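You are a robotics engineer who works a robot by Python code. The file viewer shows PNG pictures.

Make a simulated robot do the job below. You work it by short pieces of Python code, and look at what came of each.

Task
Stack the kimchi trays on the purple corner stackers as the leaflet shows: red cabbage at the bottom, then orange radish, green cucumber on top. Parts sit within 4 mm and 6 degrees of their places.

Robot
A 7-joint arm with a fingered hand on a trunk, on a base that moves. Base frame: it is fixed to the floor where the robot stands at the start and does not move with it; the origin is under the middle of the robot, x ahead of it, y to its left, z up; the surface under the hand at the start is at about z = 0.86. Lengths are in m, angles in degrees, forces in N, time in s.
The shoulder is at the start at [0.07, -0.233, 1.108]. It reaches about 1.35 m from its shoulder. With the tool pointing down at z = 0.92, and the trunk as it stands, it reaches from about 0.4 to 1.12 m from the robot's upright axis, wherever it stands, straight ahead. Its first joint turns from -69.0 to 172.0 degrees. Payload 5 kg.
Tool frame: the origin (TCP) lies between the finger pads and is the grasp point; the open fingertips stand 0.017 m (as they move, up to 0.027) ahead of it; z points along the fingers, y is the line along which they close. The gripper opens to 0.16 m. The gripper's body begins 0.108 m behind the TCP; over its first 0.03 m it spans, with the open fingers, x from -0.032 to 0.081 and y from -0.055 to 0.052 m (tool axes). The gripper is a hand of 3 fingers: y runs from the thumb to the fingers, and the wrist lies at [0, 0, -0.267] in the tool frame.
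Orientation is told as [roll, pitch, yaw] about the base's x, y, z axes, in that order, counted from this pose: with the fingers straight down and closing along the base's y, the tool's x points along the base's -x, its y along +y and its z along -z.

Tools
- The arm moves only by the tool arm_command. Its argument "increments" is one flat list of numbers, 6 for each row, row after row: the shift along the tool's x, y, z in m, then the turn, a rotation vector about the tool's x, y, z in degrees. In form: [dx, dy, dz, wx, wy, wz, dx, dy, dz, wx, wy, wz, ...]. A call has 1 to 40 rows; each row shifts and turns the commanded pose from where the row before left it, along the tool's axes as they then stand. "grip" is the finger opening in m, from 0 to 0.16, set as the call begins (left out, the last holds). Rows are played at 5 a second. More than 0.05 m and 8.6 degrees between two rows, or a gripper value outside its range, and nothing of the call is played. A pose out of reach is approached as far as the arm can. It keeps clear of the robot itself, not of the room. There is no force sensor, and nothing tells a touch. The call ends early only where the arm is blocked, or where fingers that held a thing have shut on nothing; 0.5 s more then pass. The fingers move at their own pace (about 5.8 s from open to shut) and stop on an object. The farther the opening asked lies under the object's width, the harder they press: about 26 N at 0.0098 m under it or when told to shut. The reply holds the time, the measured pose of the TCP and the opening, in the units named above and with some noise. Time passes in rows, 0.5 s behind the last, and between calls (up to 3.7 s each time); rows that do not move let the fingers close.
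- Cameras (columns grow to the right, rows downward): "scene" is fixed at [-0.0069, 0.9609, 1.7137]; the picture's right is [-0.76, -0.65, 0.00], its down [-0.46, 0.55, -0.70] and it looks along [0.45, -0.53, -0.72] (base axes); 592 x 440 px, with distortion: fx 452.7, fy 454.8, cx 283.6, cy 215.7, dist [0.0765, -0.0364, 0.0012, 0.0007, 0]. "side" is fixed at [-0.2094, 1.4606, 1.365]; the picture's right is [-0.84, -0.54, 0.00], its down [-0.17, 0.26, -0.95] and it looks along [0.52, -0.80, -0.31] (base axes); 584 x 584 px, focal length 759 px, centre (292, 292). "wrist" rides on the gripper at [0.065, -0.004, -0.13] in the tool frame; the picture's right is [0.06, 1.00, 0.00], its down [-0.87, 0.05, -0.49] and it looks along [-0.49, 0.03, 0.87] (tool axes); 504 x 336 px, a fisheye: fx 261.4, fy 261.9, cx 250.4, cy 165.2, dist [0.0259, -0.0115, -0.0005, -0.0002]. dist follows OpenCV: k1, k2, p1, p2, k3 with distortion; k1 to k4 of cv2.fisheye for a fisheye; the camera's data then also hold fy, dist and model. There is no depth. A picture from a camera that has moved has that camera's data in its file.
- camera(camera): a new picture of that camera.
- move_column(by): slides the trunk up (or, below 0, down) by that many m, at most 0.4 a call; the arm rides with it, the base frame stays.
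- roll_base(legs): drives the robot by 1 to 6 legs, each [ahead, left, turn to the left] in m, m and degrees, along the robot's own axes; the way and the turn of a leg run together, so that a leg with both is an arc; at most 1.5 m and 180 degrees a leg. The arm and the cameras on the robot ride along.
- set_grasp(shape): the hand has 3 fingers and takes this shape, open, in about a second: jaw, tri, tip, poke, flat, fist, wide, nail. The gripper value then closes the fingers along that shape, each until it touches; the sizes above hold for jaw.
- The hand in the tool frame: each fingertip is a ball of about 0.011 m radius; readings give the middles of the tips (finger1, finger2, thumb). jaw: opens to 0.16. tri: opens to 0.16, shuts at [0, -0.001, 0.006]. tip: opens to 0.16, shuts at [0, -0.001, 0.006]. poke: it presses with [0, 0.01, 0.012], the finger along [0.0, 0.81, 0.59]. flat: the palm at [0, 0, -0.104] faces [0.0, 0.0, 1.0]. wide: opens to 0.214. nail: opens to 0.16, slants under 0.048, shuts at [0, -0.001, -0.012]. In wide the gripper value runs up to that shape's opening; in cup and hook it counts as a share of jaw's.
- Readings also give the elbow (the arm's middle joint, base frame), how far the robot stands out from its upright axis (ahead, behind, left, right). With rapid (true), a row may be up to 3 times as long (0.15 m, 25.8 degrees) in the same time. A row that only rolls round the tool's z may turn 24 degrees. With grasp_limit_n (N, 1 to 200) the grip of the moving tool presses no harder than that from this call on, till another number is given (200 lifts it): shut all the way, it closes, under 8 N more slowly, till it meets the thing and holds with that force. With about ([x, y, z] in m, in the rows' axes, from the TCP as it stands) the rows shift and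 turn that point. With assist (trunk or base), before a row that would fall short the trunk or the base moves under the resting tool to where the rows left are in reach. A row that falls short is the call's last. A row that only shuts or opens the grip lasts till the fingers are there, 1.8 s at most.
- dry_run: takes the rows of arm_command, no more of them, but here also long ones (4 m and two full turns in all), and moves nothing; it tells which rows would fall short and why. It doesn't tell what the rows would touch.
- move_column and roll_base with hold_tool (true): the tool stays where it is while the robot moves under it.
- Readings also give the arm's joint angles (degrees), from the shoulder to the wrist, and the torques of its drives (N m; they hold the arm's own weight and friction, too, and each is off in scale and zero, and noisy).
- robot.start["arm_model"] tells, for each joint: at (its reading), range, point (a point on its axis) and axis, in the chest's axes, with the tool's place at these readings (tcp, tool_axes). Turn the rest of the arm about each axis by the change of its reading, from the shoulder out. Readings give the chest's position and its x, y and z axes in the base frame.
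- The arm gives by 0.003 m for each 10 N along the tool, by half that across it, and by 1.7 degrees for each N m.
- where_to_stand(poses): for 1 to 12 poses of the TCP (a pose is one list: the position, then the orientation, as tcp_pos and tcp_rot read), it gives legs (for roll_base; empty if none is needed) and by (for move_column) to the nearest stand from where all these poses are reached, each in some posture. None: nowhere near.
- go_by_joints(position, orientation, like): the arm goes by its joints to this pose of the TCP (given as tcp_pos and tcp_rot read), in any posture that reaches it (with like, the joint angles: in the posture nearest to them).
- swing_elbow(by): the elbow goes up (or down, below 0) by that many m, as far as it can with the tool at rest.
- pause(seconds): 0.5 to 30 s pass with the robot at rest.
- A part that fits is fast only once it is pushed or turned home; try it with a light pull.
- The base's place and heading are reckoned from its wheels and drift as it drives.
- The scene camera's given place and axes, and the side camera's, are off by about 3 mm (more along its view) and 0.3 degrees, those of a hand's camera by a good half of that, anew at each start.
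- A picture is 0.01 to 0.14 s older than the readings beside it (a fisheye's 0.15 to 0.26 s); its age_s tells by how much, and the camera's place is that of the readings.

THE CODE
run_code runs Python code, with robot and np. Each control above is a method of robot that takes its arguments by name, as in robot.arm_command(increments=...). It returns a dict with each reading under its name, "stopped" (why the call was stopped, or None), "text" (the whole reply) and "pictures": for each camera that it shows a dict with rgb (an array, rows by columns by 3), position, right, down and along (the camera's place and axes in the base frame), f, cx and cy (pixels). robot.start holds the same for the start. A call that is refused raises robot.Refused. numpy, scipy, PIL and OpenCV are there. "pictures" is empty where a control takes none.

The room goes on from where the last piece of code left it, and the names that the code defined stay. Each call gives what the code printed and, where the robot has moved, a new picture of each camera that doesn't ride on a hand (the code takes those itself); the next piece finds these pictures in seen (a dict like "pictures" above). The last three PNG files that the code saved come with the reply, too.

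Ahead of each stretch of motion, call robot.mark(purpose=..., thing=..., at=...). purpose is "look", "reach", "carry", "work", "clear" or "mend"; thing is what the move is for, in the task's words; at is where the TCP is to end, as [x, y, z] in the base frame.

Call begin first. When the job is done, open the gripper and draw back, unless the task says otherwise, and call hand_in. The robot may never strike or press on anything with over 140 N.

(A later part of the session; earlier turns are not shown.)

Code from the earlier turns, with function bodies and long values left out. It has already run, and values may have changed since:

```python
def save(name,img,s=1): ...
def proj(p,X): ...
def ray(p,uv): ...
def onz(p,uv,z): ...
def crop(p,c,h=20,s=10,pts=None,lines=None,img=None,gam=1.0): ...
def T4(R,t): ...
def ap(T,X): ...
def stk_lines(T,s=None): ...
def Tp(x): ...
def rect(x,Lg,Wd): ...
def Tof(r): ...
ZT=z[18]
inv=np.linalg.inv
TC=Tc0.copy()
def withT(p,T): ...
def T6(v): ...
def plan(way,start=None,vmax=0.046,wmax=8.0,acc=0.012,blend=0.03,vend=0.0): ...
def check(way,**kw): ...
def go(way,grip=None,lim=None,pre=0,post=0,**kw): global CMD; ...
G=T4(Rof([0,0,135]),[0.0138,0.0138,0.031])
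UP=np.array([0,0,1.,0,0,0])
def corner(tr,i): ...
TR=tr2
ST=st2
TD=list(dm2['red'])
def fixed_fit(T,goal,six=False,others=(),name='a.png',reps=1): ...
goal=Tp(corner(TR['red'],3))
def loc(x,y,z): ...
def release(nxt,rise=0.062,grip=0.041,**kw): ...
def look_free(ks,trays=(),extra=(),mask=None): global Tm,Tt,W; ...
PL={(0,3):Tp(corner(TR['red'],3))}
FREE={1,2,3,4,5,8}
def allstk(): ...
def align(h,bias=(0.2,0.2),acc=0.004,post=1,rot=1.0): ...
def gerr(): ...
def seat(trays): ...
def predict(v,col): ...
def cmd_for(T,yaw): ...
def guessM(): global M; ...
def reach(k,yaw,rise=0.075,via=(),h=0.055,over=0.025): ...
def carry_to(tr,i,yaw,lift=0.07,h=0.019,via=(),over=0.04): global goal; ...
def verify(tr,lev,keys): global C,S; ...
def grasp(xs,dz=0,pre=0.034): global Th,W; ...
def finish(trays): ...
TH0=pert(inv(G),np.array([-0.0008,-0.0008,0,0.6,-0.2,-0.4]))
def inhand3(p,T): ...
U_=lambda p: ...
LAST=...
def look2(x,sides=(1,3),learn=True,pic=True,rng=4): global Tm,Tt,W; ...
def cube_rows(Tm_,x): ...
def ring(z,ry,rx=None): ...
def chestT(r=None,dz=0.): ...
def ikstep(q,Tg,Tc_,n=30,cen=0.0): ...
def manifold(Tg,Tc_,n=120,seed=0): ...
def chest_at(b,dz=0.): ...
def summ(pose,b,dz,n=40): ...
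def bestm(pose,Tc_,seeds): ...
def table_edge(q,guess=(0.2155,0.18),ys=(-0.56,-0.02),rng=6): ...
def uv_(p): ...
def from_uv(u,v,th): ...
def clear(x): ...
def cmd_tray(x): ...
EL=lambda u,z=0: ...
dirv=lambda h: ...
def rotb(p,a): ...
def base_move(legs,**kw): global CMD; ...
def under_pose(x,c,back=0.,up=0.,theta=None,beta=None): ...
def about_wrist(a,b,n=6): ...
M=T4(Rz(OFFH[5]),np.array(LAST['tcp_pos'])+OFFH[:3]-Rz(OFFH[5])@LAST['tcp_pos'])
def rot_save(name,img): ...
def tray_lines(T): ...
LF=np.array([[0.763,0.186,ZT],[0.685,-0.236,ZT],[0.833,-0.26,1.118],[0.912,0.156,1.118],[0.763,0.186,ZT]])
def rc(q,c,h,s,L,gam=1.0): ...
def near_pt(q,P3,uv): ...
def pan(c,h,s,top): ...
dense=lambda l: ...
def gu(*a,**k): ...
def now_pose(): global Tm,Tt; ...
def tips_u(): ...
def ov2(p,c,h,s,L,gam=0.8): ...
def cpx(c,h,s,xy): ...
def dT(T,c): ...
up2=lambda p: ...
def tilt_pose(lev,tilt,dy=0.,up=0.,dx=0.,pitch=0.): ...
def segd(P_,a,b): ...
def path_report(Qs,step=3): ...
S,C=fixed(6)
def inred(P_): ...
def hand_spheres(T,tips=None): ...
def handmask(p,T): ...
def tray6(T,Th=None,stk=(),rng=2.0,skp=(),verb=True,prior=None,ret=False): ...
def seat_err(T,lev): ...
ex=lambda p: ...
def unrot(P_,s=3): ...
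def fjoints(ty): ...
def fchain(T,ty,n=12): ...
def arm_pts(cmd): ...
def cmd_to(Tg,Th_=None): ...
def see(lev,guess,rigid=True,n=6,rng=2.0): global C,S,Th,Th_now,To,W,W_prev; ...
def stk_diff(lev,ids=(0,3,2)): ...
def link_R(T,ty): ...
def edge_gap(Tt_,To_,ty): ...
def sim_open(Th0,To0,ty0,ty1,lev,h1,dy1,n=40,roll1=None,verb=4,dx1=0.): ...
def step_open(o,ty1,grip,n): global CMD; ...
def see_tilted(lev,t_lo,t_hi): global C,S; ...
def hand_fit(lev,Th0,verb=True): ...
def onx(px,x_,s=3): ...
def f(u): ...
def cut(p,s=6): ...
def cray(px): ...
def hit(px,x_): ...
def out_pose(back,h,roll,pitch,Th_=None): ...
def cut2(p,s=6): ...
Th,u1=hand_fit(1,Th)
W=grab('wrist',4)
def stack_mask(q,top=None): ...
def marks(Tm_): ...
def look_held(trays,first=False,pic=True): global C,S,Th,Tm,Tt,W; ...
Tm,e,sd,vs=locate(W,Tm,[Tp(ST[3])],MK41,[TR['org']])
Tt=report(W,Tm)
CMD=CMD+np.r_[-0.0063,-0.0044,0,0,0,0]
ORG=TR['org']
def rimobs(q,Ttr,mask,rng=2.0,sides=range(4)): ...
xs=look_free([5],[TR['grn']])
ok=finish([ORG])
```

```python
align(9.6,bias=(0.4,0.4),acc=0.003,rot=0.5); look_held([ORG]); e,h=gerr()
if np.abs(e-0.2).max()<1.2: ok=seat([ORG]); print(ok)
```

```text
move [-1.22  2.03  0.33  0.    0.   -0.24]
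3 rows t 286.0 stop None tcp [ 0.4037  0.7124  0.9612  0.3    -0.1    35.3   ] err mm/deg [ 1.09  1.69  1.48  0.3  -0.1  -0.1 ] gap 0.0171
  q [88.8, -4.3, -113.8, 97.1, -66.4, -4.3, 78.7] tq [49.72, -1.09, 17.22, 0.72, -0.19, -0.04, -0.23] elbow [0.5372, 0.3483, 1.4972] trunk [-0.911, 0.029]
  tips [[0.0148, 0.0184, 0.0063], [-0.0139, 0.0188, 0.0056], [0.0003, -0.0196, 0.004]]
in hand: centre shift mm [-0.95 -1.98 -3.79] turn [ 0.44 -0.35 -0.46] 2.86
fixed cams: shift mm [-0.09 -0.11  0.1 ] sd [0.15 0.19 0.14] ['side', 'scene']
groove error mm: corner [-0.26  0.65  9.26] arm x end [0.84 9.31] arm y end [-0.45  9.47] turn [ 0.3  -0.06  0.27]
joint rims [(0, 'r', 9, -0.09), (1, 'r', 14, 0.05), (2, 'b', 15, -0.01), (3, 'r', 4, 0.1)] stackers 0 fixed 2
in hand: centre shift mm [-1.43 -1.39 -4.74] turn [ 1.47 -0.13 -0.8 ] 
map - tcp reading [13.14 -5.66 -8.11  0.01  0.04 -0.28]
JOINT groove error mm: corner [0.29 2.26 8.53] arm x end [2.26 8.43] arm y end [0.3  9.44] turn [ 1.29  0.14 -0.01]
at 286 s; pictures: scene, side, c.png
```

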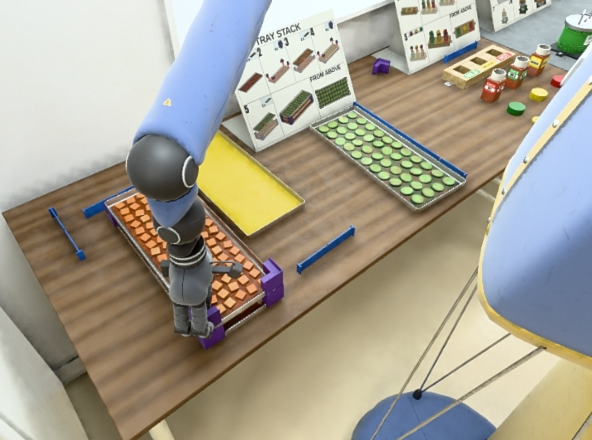

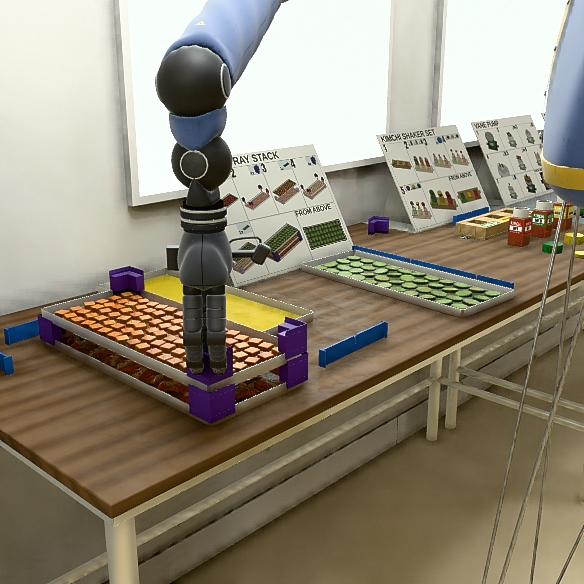

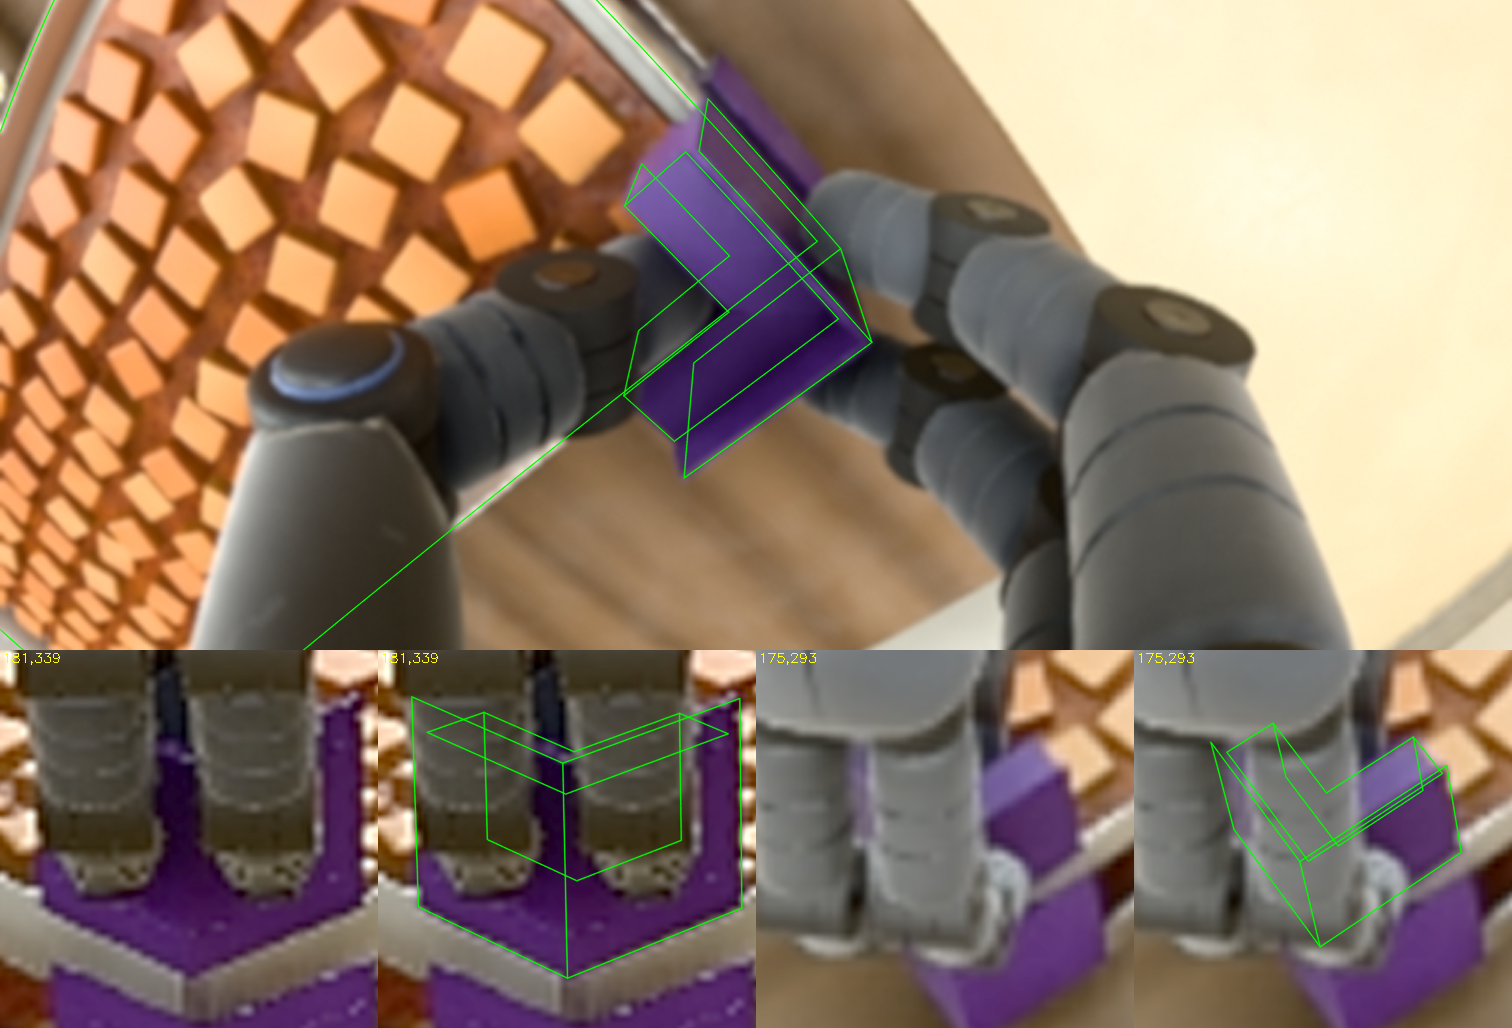

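```python
Th1,v=inhand3(W,TH0); Th1,v=inhand3(W,Th1); Tm1=M@Tof(LAST)@TC; T0_=Tm1@inv(TC)@Th1; Tf=fixed_fit(T0_,goal,others=allstk(),name='b.png',reps=3); Tm1=T4(np.eye(3),Tf[:3,3]-T0_[:3,3])@Tm1
q=withT(W,Tm1); c_=proj(q,ap(Tp(ORG),[[-TD[0]/2,0.04,0]]))[0]
save('c.png',np.hstack([crop(q,c_,32,8),crop(q,c_,32,8,lines=tray_lines(Tp(ORG))+[rect(TR['red'],*TD)]+stk_lines(Tf)),crop(withT(W,Tm),c_,32,8,lines=tray_lines(Tp(ORG))+[rect(TR['red'],*TD)]+stk_lines(Tt@Th))]))
c_=proj(S,ap(goal,[[.01,.01,.01]]))[0]; save('a.png',np.hstack([crop(S,c_,28,14,gam=0.7),crop(S,c_,28,14,gam=0.7,lines=stk_lines(Tf)[1:2]+[rect(ORG,*TD)])]))
```

```text
in hand: centre shift mm [-0.97 -1.96 -3.73] turn [ 0.6  -0.2  -0.47] 2.83
in hand: centre shift mm [-0.95 -1.97 -3.69] turn [ 0.6  -0.2  -0.47] 2.87
fixed cams: shift mm [-0.13 -0.17  0.09] sd [0.16 0.19 0.13] ['side', 'scene']
groove error mm: corner [-0.45  0.7   9.32] arm x end [0.77 9.26] arm y end [-0.52  9.65] turn [0.46 0.08 0.1 ]
at 286 s; pictures: b.png, c.png, a.png
```

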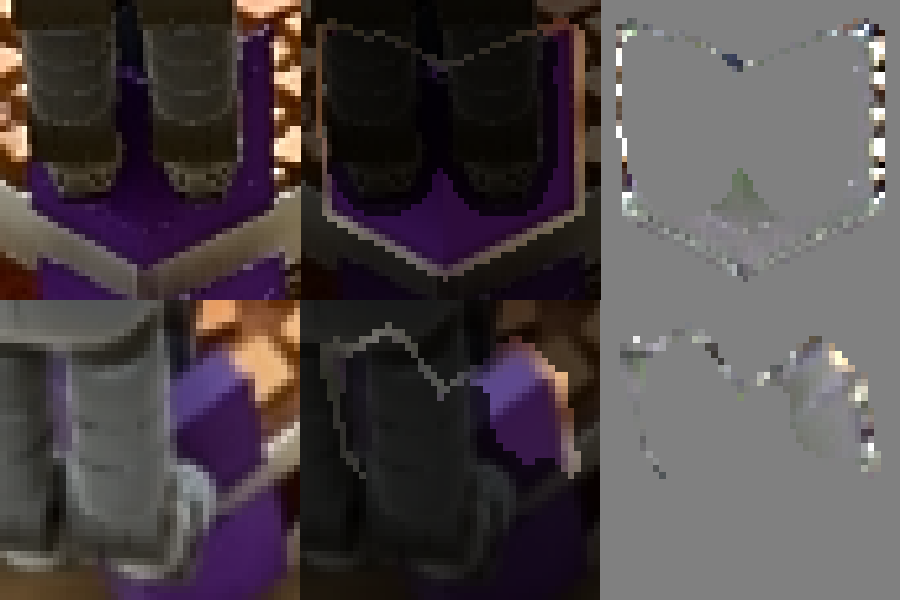

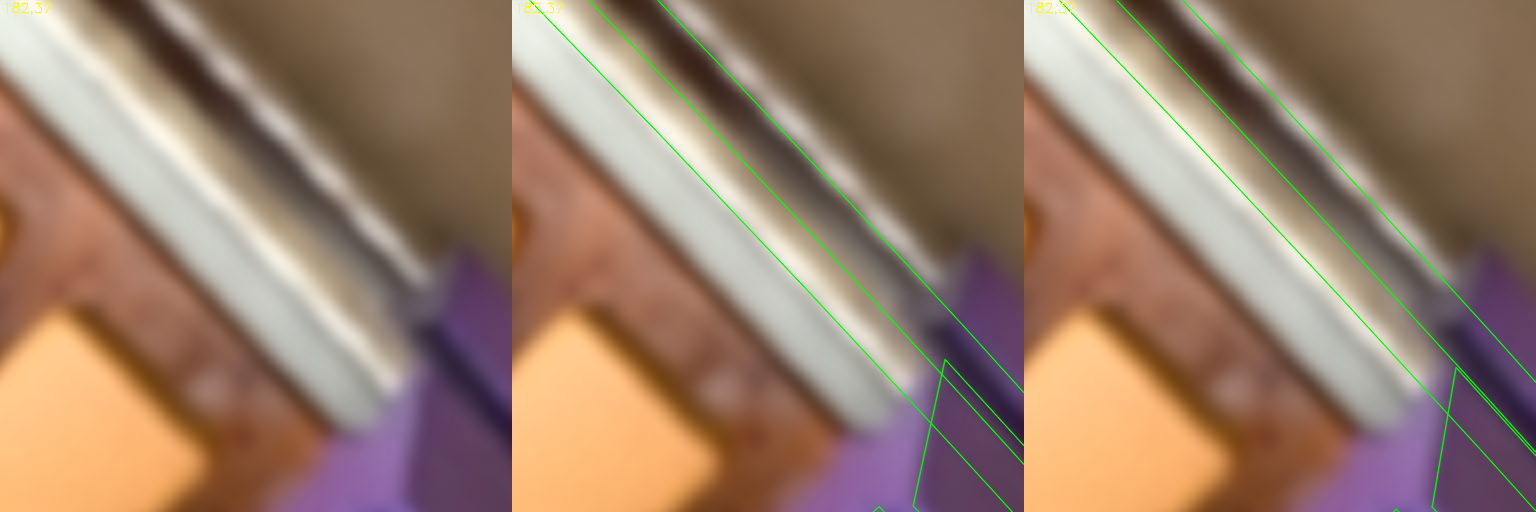

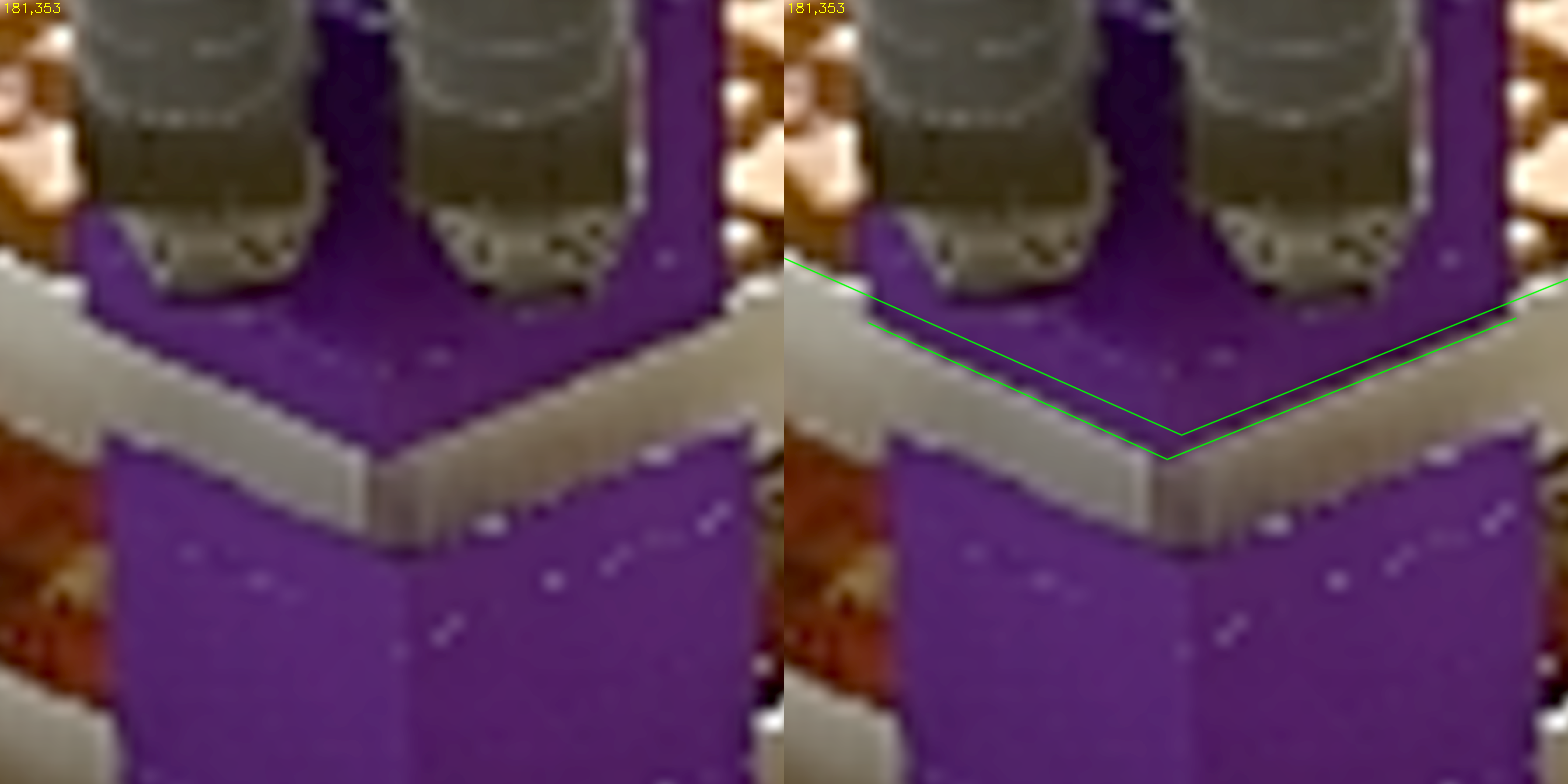

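```python
Th=Th1; print(gerr())
go([CMD+loc(0.2,-1.3,0.2),CMD+loc(0.2,-1.3,-5.6)],acc=0.002,blend=0.001,post=1)
look_held([ORG],pic=False); e,h=gerr()
if h<6:
    cx,cy=-(e[0]+e[3])/2,-(e[1]+e[2])/2
    go([CMD+loc(0.5*cx,0.5*cy,-(h+2.5))],acc=0.003,post=1)
look_held([ORG])
```

```text
(array([0.8671, 1.2988, 1.527 , 0.6392]), np.float64(9.781473318448759))
5 rows t 287.1 stop None tcp [ 0.4009  0.7119  0.9568  0.3    -0.1    35.2   ] err mm/deg [-0.4   1.14  2.68  0.3  -0.1  -0.2 ] gap 0.0171
  q [88.5, -4.4, -113.9, 97.0, -66.3, -4.6, 78.7] tq [50.03, -1.71, 17.87, 1.02, -0.07, -0.06, -0.35] elbow [0.534, 0.3488, 1.4926] trunk [-0.911, 0.029]
  tips [[0.0148, 0.0184, 0.0063], [-0.0139, 0.0188, 0.0056], [0.0003, -0.0196, 0.004]]
in hand: centre shift mm [-0.86 -2.09 -3.52] turn [ 0.6  -0.2  -0.43] 2.94
fixed cams: shift mm [-0.13  0.4  -0.19] sd [0.18 0.2  0.16] ['side', 'scene']
groove error mm: corner [ 0.51 -0.44  3.67] arm x end [-0.44  3.61] arm y end [0.51 3.99] turn [ 0.46  0.08 -0.  ]
joint rims [(0, 'r', 9, -0.09), (1, 'r', 12, 0.08), (2, 'b', 15, -0.02), (3, 'r', 6, 0.12)] stackers 0 fixed 2
in hand: centre shift mm [-1.28 -1.22 -4.95] turn [ 2.14 -0.23 -0.62] 
map - tcp reading [13.93 -4.9  -8.24  0.02  0.08 -0.11]
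JOINT groove error mm: corner [0.65 0.62 3.68] arm x end [0.8  3.66] arm y end [0.48 5.05] turn [1.93 0.03 0.24]
4 rows t 288.1 stop None tcp [ 0.4012  0.7133  0.9504  0.3    -0.1    35.2   ] err mm/deg [ 0.2   2.2   2.91  0.3  -0.1  -0.2 ] gap 0.0174
  q [88.0, -4.5, -114.2, 96.5, -66.1, -4.9, 78.3] tq [44.59, -2.84, 15.58, 1.9, 0.36, 0.53, -0.29] elbow [0.5368, 0.3503, 1.4886] trunk [-0.911, 0.029]
  tips [[0.0153, 0.0177, 0.0063], [-0.0156, 0.0181, 0.0051], [0.0003, -0.0196, 0.004]]
in hand: centre shift mm [-1.53 -0.02 -5.49] turn [ 2.14 -0.22 -0.85] 2.95
fixed cams: shift mm [-0.38 -0.46  1.51] sd [0.24 0.27 0.27] ['side', 'scene']
groove error mm: corner [-0.09  0.64 -1.19] arm x end [ 0.53 -1.24] arm y end [0.02 0.23] turn [ 2.    0.06 -0.15]
joint rims [(0, 'r', 9, -0.09), (1, 'r', 10, 0.06), (2, 'b', 16, -0.04), (3, 'r', 6, 0.15)] stackers 0 fixed 2
in hand: centre shift mm [-0.89 -0.96 -4.09] turn [ 0.98 -0.77 -0.89] 
map - tcp reading [14.13 -5.52 -7.65  0.02  0.1  -0.13]
JOINT groove error mm: corner [ 0.38  0.82 -1.19] arm x end [ 0.78 -0.8 ] arm y end [ 0.41 -0.64] turn [ 0.76 -0.54 -0.05]
at 288 s; pictures: scene, side, c.png
```

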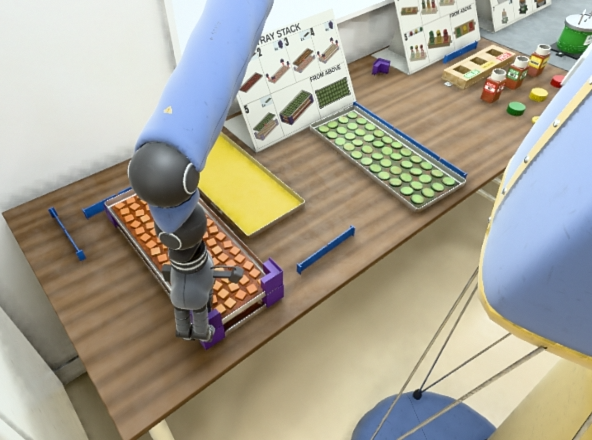

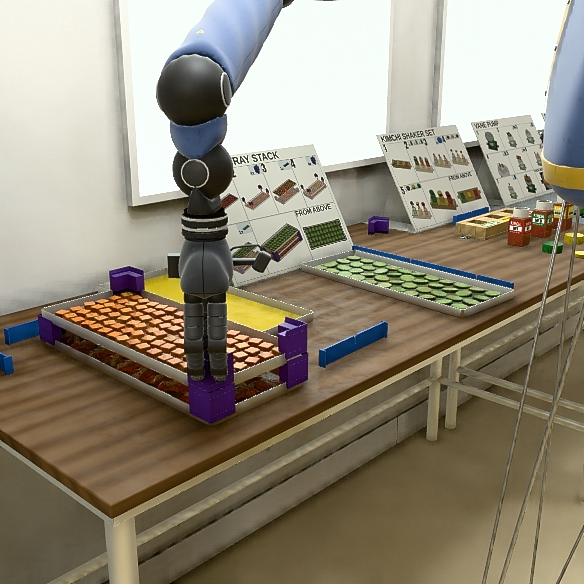

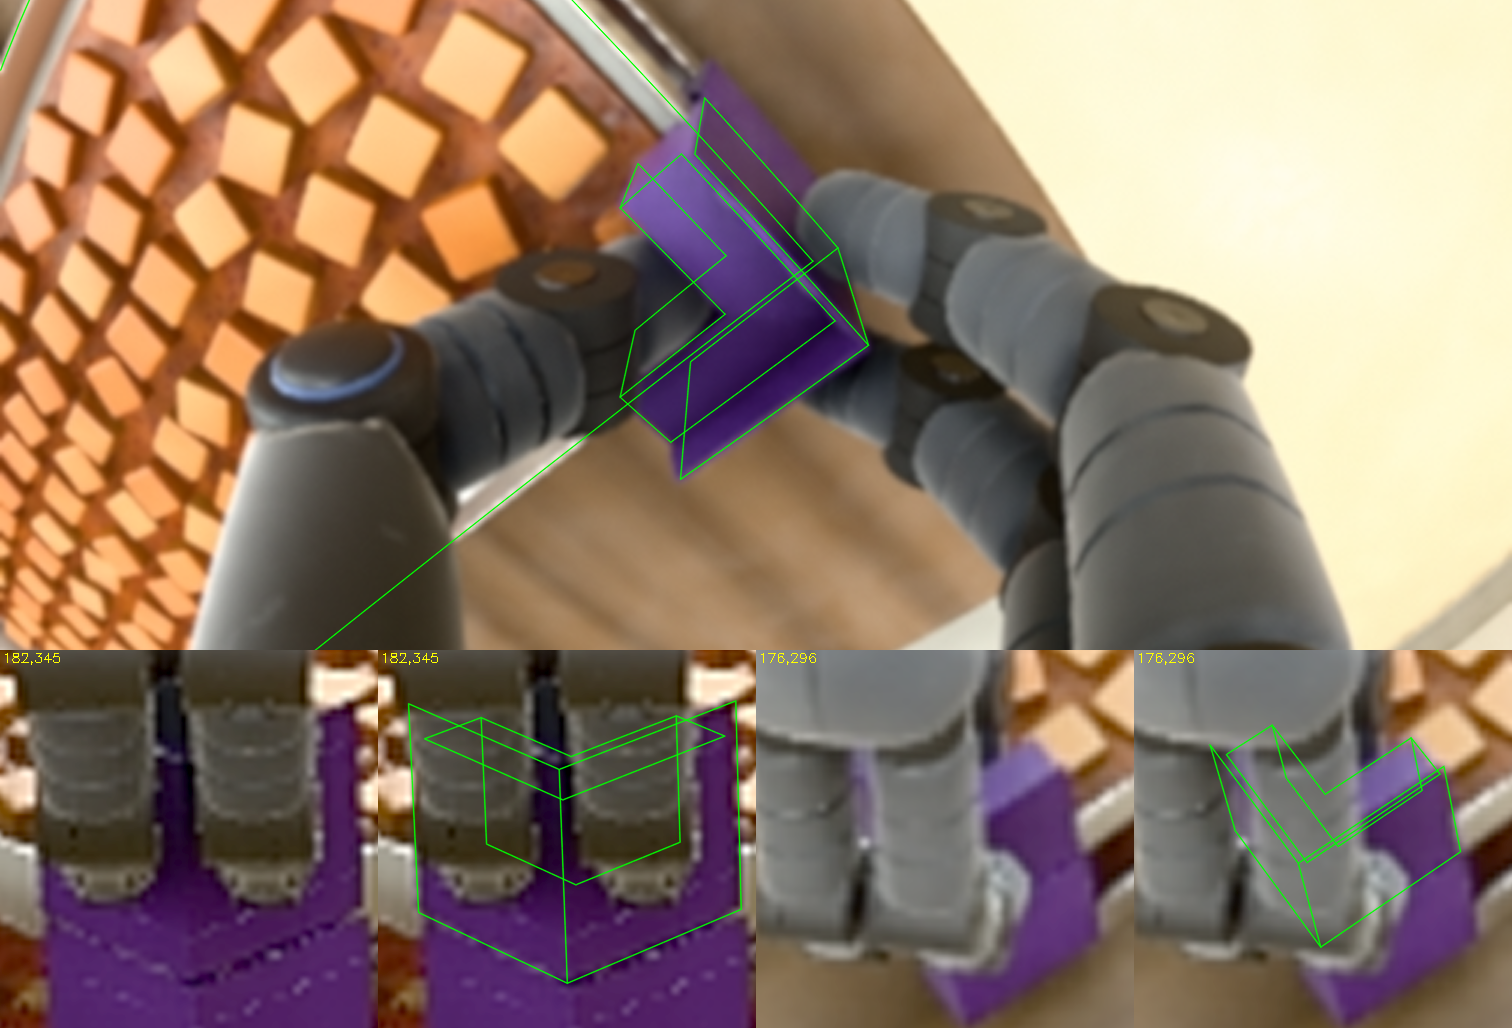

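```python
save('a.png',np.hstack([crop(S,(400,185),62,7,gam=1.0),crop(C,(390,50),62,7,gam=1.0)]))
try: print(LF)
except Exception as e: print(e)
```

```text
[[ 0.763   0.186   0.8487]
 [ 0.685  -0.236   0.8487]
 [ 0.833  -0.26    1.118 ]
 [ 0.912   0.156   1.118 ]
 [ 0.763   0.186   0.8487]]
at 288 s; pictures: a.png
```

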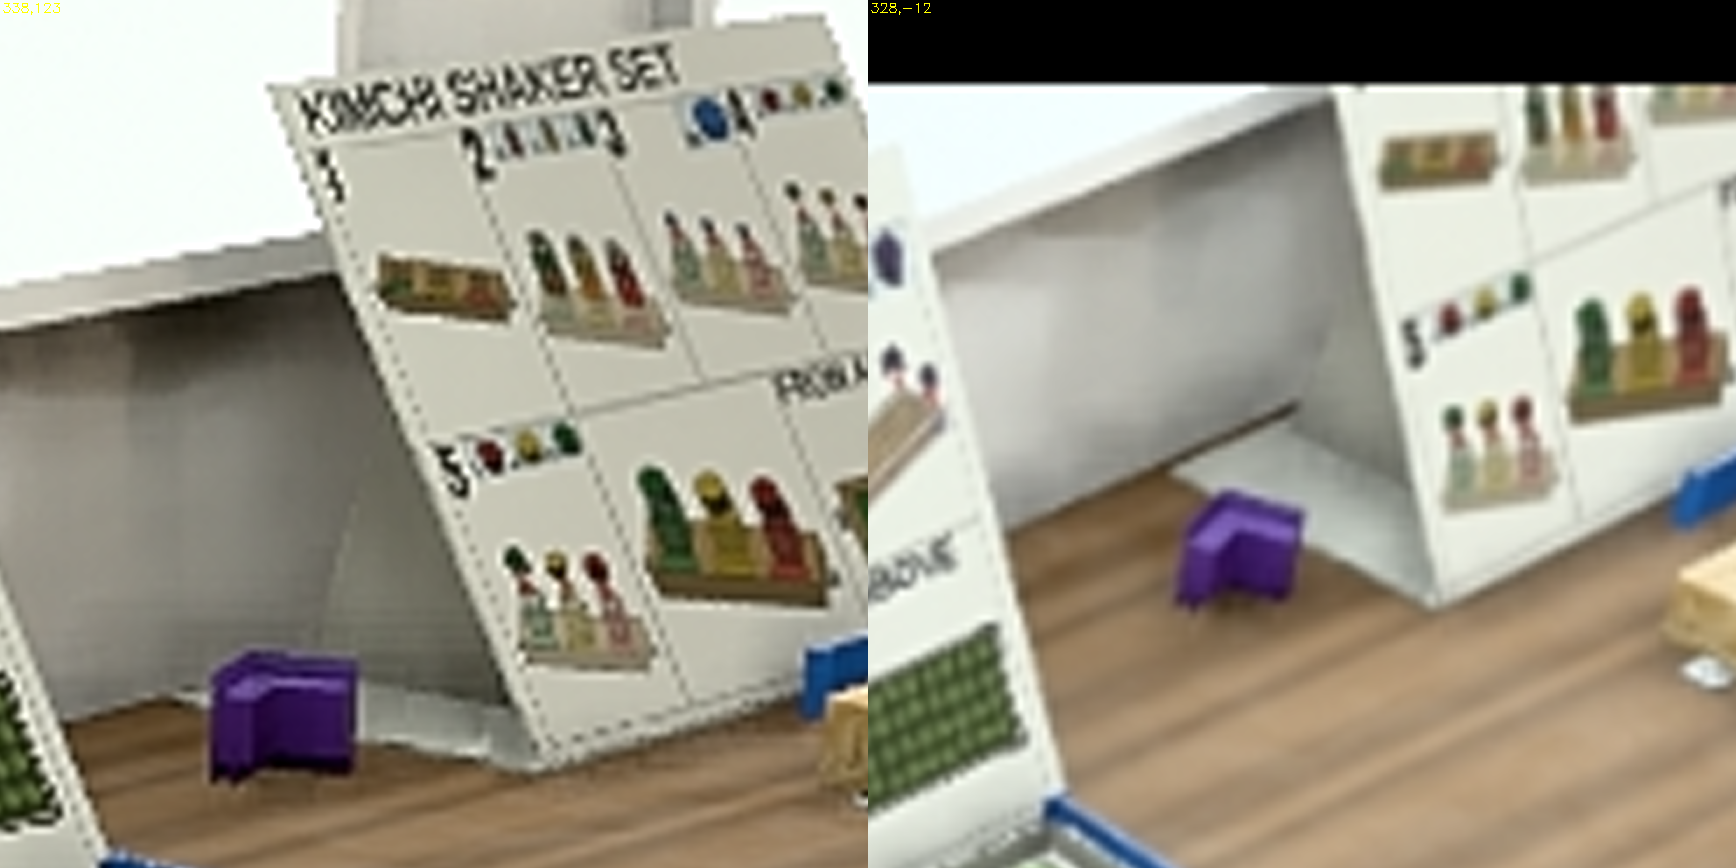

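```python
b0_=onz(C,[cpx((390,50),62,7,(1437-868,606))],ZT)[0]; b1_=onz(C,[cpx((390,50),62,7,(1170-868,473))],ZT)[0]
n_=np.cross(b1_-b0_,[0,0,1]); d=ray(S,[cpx((400,185),62,7,(268,84))])[0]; t_=S['position']+d*((b0_-S['position'])@n_)/(d@n_); print(b0_,b1_,t_)
bk=onz(C,[cpx((390,50),62,7,(1010-868,532)),cpx((390,50),62,7,(1295-868,403))],ZT); print('back edge u',[uv_(p_)[0] for p_ in bk])
# sill's lower edge: line along the table, from both cameras
def plane(p,a,b_): n=np.cross(ray(p,[a])[0],ray(p,[b_])[0]); return n/np.linalg.norm(n),p['position']
(n1,p1),(n2,p2)=plane(S,cpx((400,185),62,7,(0,330)),cpx((400,185),62,7,(335,272))),plane(C,cpx((390,50),62,7,(935-868,258)),cpx((390,50),62,7,(1330-868,95)))
X_=np.linalg.solve(np.array([n1,n2,[0,1,0]]),[n1@p1,n2@p2,-0.45]); print('sill',X_,uv_(X_))
LF2=np.array([b0_,t_])
def hand_cloud(T,ty):
    P_,r_=fchain(T,ty,5); J_=fjoints(ty)*[-1,1]+[[0,0],[-4,0],[0,0],[0,0]]; th=np.concatenate([np.linspace(J_[i],J_[i+1],5) for i in range(3)])
    ex=[(0,*a,15) for a in th]+[(0,y_,z_,34) for y_ in (-22,0,22) for z_ in (-135,-150)]+[(0,0,z_,33) for z_ in (-180,-210)]+[(0,0,-267,42),(70,-4,-143,20),(-42,0,-140,20)]
    ex=np.array(ex,float); return np.vstack([P_,ap(T,ex[:,:3]*1e-3)]),np.r_[r_,ex[:,3]]
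sheet=lambda a,b_,c_:np.array([a+(b_-a)*s+(c_-a)*t for s in np.linspace(0,1,40) for t in np.linspace(0,1,30)])
SH1=sheet(LF[1],LF[0],LF[2]); SH2_=sheet(b0_,b0_+(LF[1]-LF[0]),t_)
from scipy.spatial import cKDTree
KD1,KD2=cKDTree(SH1),cKDTree(SH2_)
def leaf_clear(way,ty=31,**kw):
    rows,Qs=plan(way,**kw); o=[]
    for v_ in Qs:
        P_,r_=hand_cloud(T6(v_+predict(v_,0)),ty); o.append([(KD1.query(P_)[0]*1e3-r_).min(),(KD2.query(P_)[0]*1e3-r_).min(),max(uv_(p_)[0]*1e3+rr for p_,rr in zip(P_,r_))])
    o=np.array(o); print(len(rows),'rows; leaflet 1 %.0f, leaflet 2 %.0f, furthest u %.0f'%(o[:,0].min(),o[:,1].min(),o[:,2].max()))
tg=cmd_for(Tp(ST[8])@G,-128)
via8=[np.r_[0.54,0.05,1.03,0,0,-45],np.r_[0.60,-0.33,1.0,0,0,-108],tg+[-0.03,0.04,0.07,0,0,0]]
leaf_clear([CMD+0.07*UP,*via8,tg+0.055*UP,tg],blend=0.06); print(check([CMD+0.07*UP,*via8,tg+0.055*UP,tg],blend=0.06))
```

```text
[ 0.6451 -0.5153  0.8487] [ 0.8323 -0.5481  0.8487] [ 0.7914 -0.5409  1.117 ]
back edge u [np.float64(0.7195391505750277), np.float64(0.7201834647765588)]
sill [ 0.8535 -0.45    1.024 ] [ 0.712  -0.2848]
33 rows; leaflet 1 103, leaflet 2 22, furthest u 675
every row is in reach
at 288 s; pictures: scene, side
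```

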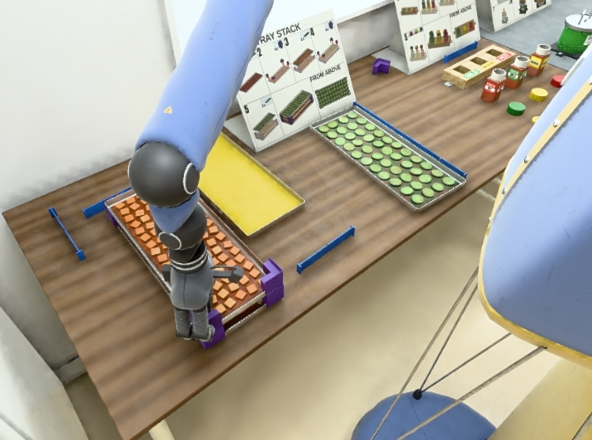

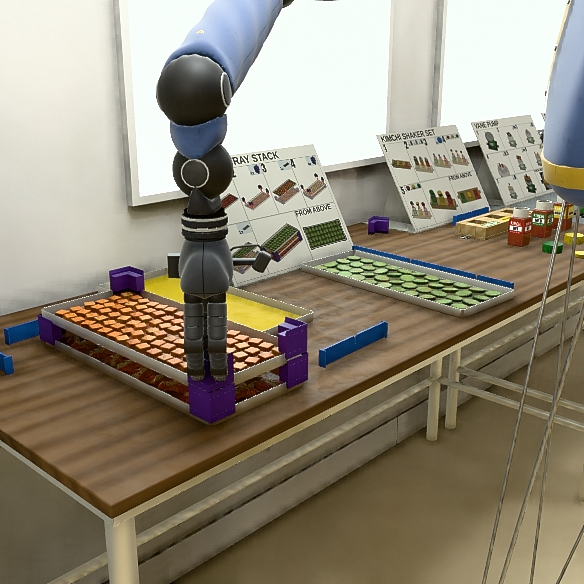

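```python
release(None); PL[(1,3)]=goal
robot.mark(purpose='reach',thing='purple corner stacker',at=tg[:3].tolist())
go([CMD+0.07*UP,*via8,tg+[-0.003,0.005,0.057,0,0,0]],post=2,blend=0.035); guessM()
xs=look_free([8],[]); verify(ORG,1,[1,2,3])
```

```text
4 rows t 289.8 stop None tcp [ 0.4007  0.7137  0.9507  0.3    -0.1    35.3   ] err mm/deg [-0.3   2.6   0.71  0.3  -0.1  -0.1 ] gap 0.0416
  q [88.0, -4.5, -114.1, 96.6, -66.2, -4.9, 78.4] tq [49.2, -1.3, 17.25, -0.6, -0.08, 0.19, -0.06] elbow [0.5368, 0.3503, 1.4886] trunk [-0.911, 0.029]
  tips [[0.0149, 0.0306, 0.0057], [-0.0154, 0.0313, 0.0065], [0.0, -0.0318, 0.0043]]
34 rows t 297.5 stop None tcp [   0.7214   -0.4342    0.9465   -0.3       0.     -127.7   ] err mm/deg [-5.8   1.92 -1.49 -0.3   0.   -0.11] gap 0.0415
  q [88.5, 70.7, -122.4, 54.7, -61.1, 18.2, 129.8] tq [33.2, 1.17, 12.31, -6.65, -0.17, 0.07, -0.44] elbow [0.3383, -0.3081, 1.4956] trunk [-0.911, 0.029]
  tips [[0.0149, 0.0306, 0.0057], [-0.0154, 0.0313, 0.0065], [-0.0001, -0.0326, 0.0049]]
tool in map [   0.7295   -0.456     0.9359   -0.3236    0.2493 -128.4266] map-reading [  7.31 -23.13 -11.04   0.01   0.16  -0.56] rotvec [ 0.1153 -0.1063 -0.5554]
map - tcp reading [  8.05 -21.84 -10.57  -0.02   0.25  -0.73]
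target refit [0.05 0.09 0.   0.14] 2.26399035325065
corner 1 fixed cams: shift mm [ 0.02 -0.03 -0.05] sd [0.06 0.08 0.05] ['side', 'scene']
groove error mm: corner [ 0.4  -0.09 -0.16] arm x end [-0.08 -0.2 ] arm y end [ 0.4  -0.29] turn [-0.18  0.05  0.01]
corner 2 fixed cams: shift mm [ 0.08 -0.05 -0.06] sd [0.12 0.11 0.08] ['side', 'scene']
groove error mm: corner [ 1.31  0.5  -0.3 ] arm x end [-0.09  0.15] arm y end [ 1.91 -0.6 ] turn [-0.42 -0.63 -0.84]
corner 3 fixed cams: shift mm [ 0.13  0.25 -0.16] sd [0.1  0.11 0.08] ['side', 'scene']
groove error mm: corner [ 0.13  0.45 -0.4 ] arm x end [ 0.59 -0.4 ] arm y end [-0.01 -0.15] turn [ 0.36 -0.01  0.2 ]
at 297 s; pictures: scene, side, c.png, b.png
```

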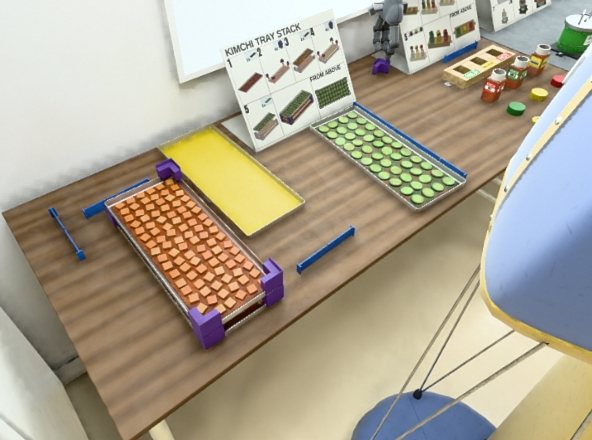

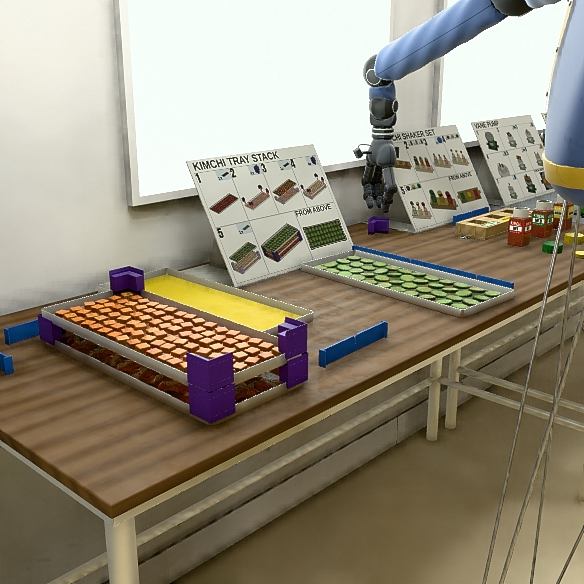

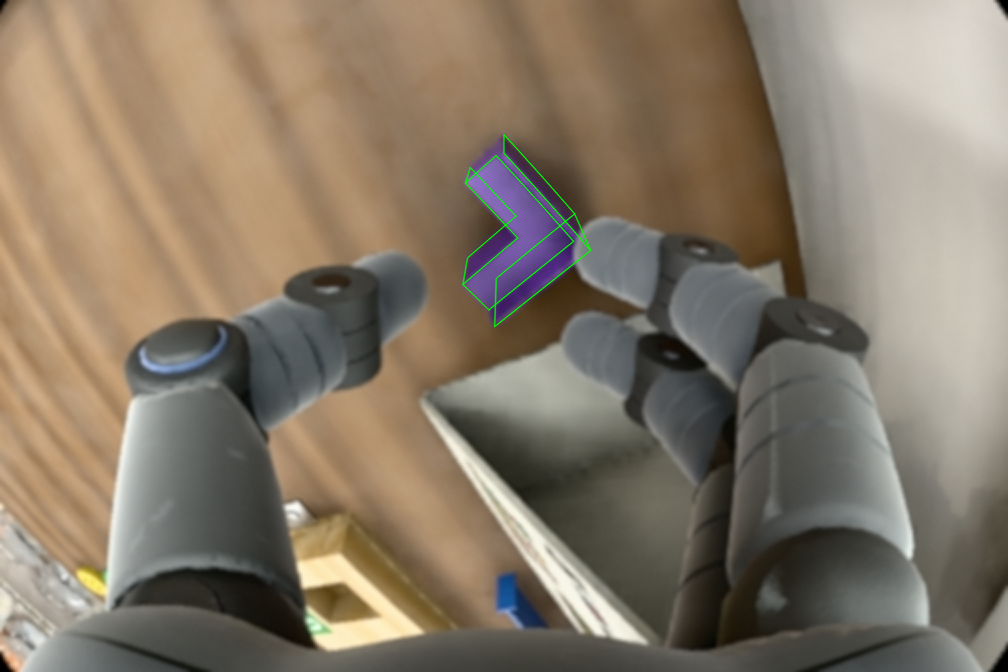

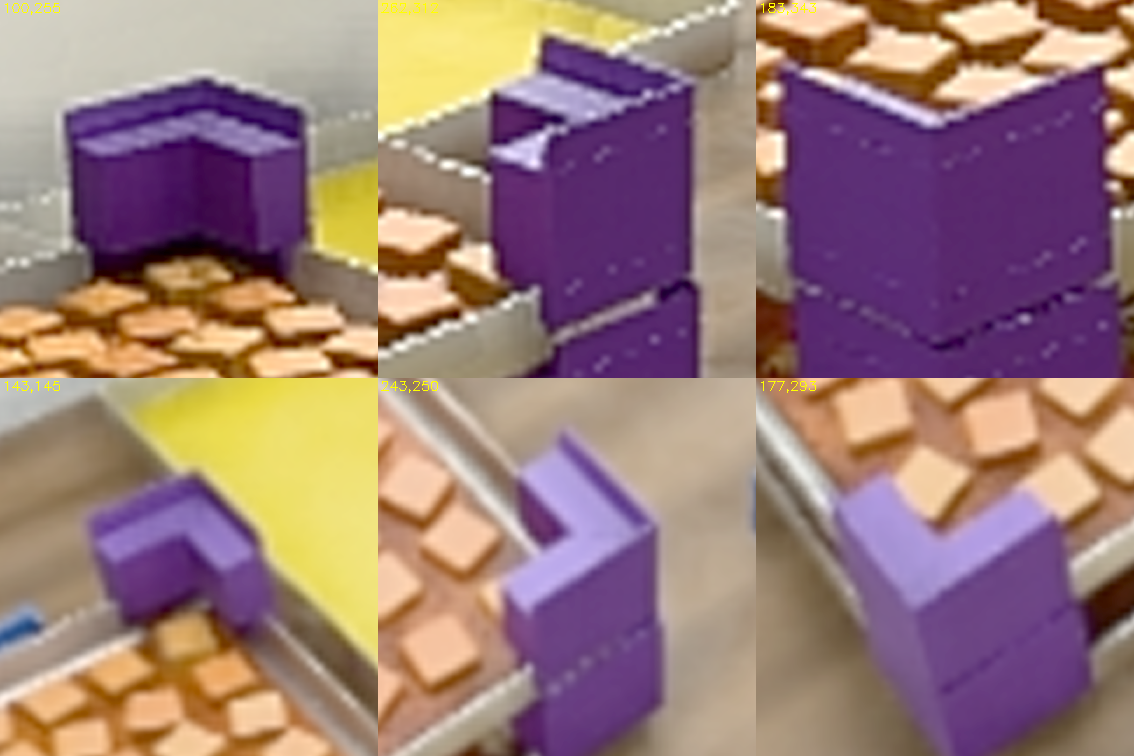

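```python
if grasp(xs):
    FREE.discard(8)
    viab=[np.r_[0.67,-0.39,0.97,0,0,-122],np.r_[0.585,-0.24,1.02,0,0,-108],np.r_[0.65,0.2,1.03,0,0,-80]]
    tg=cmd_for(Tp(corner(ORG,0))@G,-56); leaf_clear([CMD+0.04*UP,*viab,tg+0.06*UP,tg+0.019*UP],ty=19)
    carry_to(ORG,0,-56,lift=0.04,via=viab,over=0.045); look_held([ORG],first=True)
```

```text
6 rows t 298.9 stop None tcp [   0.7325   -0.439     0.8901   -0.5       0.     -127.4   ] err mm/deg [-6.8   1.53 -1.63 -0.5   0.   -0.59] gap 0.0344
  q [81.4, 65.7, -123.9, 47.2, -54.7, 24.0, 130.8] tq [37.11, 8.39, 10.81, -6.9, -0.07, 0.08, -0.2] elbow [0.3728, -0.2824, 1.4623] trunk [-0.911, 0.029]
  tips [[0.015, 0.0269, 0.0064], [-0.0154, 0.0265, 0.0067], [0.0004, -0.0292, 0.0049]]
t 300.1 stop None tcp [   0.7324   -0.4392    0.8901   -0.5       0.     -127.4   ] err mm/deg [-6.9   1.33 -1.63 -0.5   0.   -0.59] gap 0.0195
  q [81.5, 65.8, -123.8, 47.3, -54.7, 23.9, 130.8] tq [35.5, 6.89, 10.69, -8.54, 0.0, 0.04, -0.19] elbow [0.3728, -0.284, 1.4641] trunk [-0.911, 0.029]
  tips [[0.0154, 0.0206, 0.0065], [-0.0152, 0.0195, 0.0067], [-0.0005, -0.0197, 0.0044]]
in hand: centre shift mm [-2.39  0.44 -3.8 ] turn [ 2.63  0.77 -1.53] [2.89 2.89 2.9 ]
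held True
31 rows; leaflet 1 106, leaflet 2 22, furthest u 671
33 rows t 307.5 stop None tcp [  0.8331   0.6334   0.9709   0.       0.4    -56.2   ] err mm/deg [ 0.89 -1.82 -0.21  0.    0.4  -0.48] gap 0.0166
  q [86.8, -3.6, -118.9, 41.1, -67.5, 19.0, 118.7] tq [65.3, -1.75, 10.68, -6.6, -0.04, 0.07, -0.27] elbow [0.5424, 0.3385, 1.4709] trunk [-0.911, 0.029]
  tips [[0.0151, 0.0171, 0.0058], [-0.0151, 0.0171, 0.0054], [0.0002, -0.0188, 0.0052]]
in hand: centre shift mm [-1.08 -1.45 -0.  ] turn [ 0.6  -0.2  -1.32] 3.05
coarse shift [ 2.5 -1.  -2.5]
fixed cams: shift mm [-0.38  0.14 -0.03] sd [0.19 0.11 0.08] ['side', 'scene']
groove error mm: corner [-6.79  1.92 21.07] arm x end [ 0.49 21.4 ] arm y end [-5.35 21.3 ] turn [ 0.32 -0.48 -2.02]
rims [(1, 'r', 16, -0.0, 0.09)] stackers 0
wrist only groove error mm: corner [-6.76  1.73 21.05] arm x end [ 0.37 21.41] arm y end [-5.39 21.28] turn [ 0.32 -0.51 -1.92]
joint rims [(1, 'r', 16, -0.01)] stackers 0 fixed 2
in hand: centre shift mm [-1.25 -1.3  -0.32] turn [ 0.71  0.04 -1.21] 
map - tcp reading [ 22.78 -11.17  -9.81   0.03   0.06  -0.17]
JOINT groove error mm: corner [-6.89  1.87 21.02] arm x end [ 0.58 21.2 ] arm y end [-5.6  21.28] turn [ 0.37 -0.27 -1.81]
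at 308 s; pictures: scene, side, a.png, c.png
```

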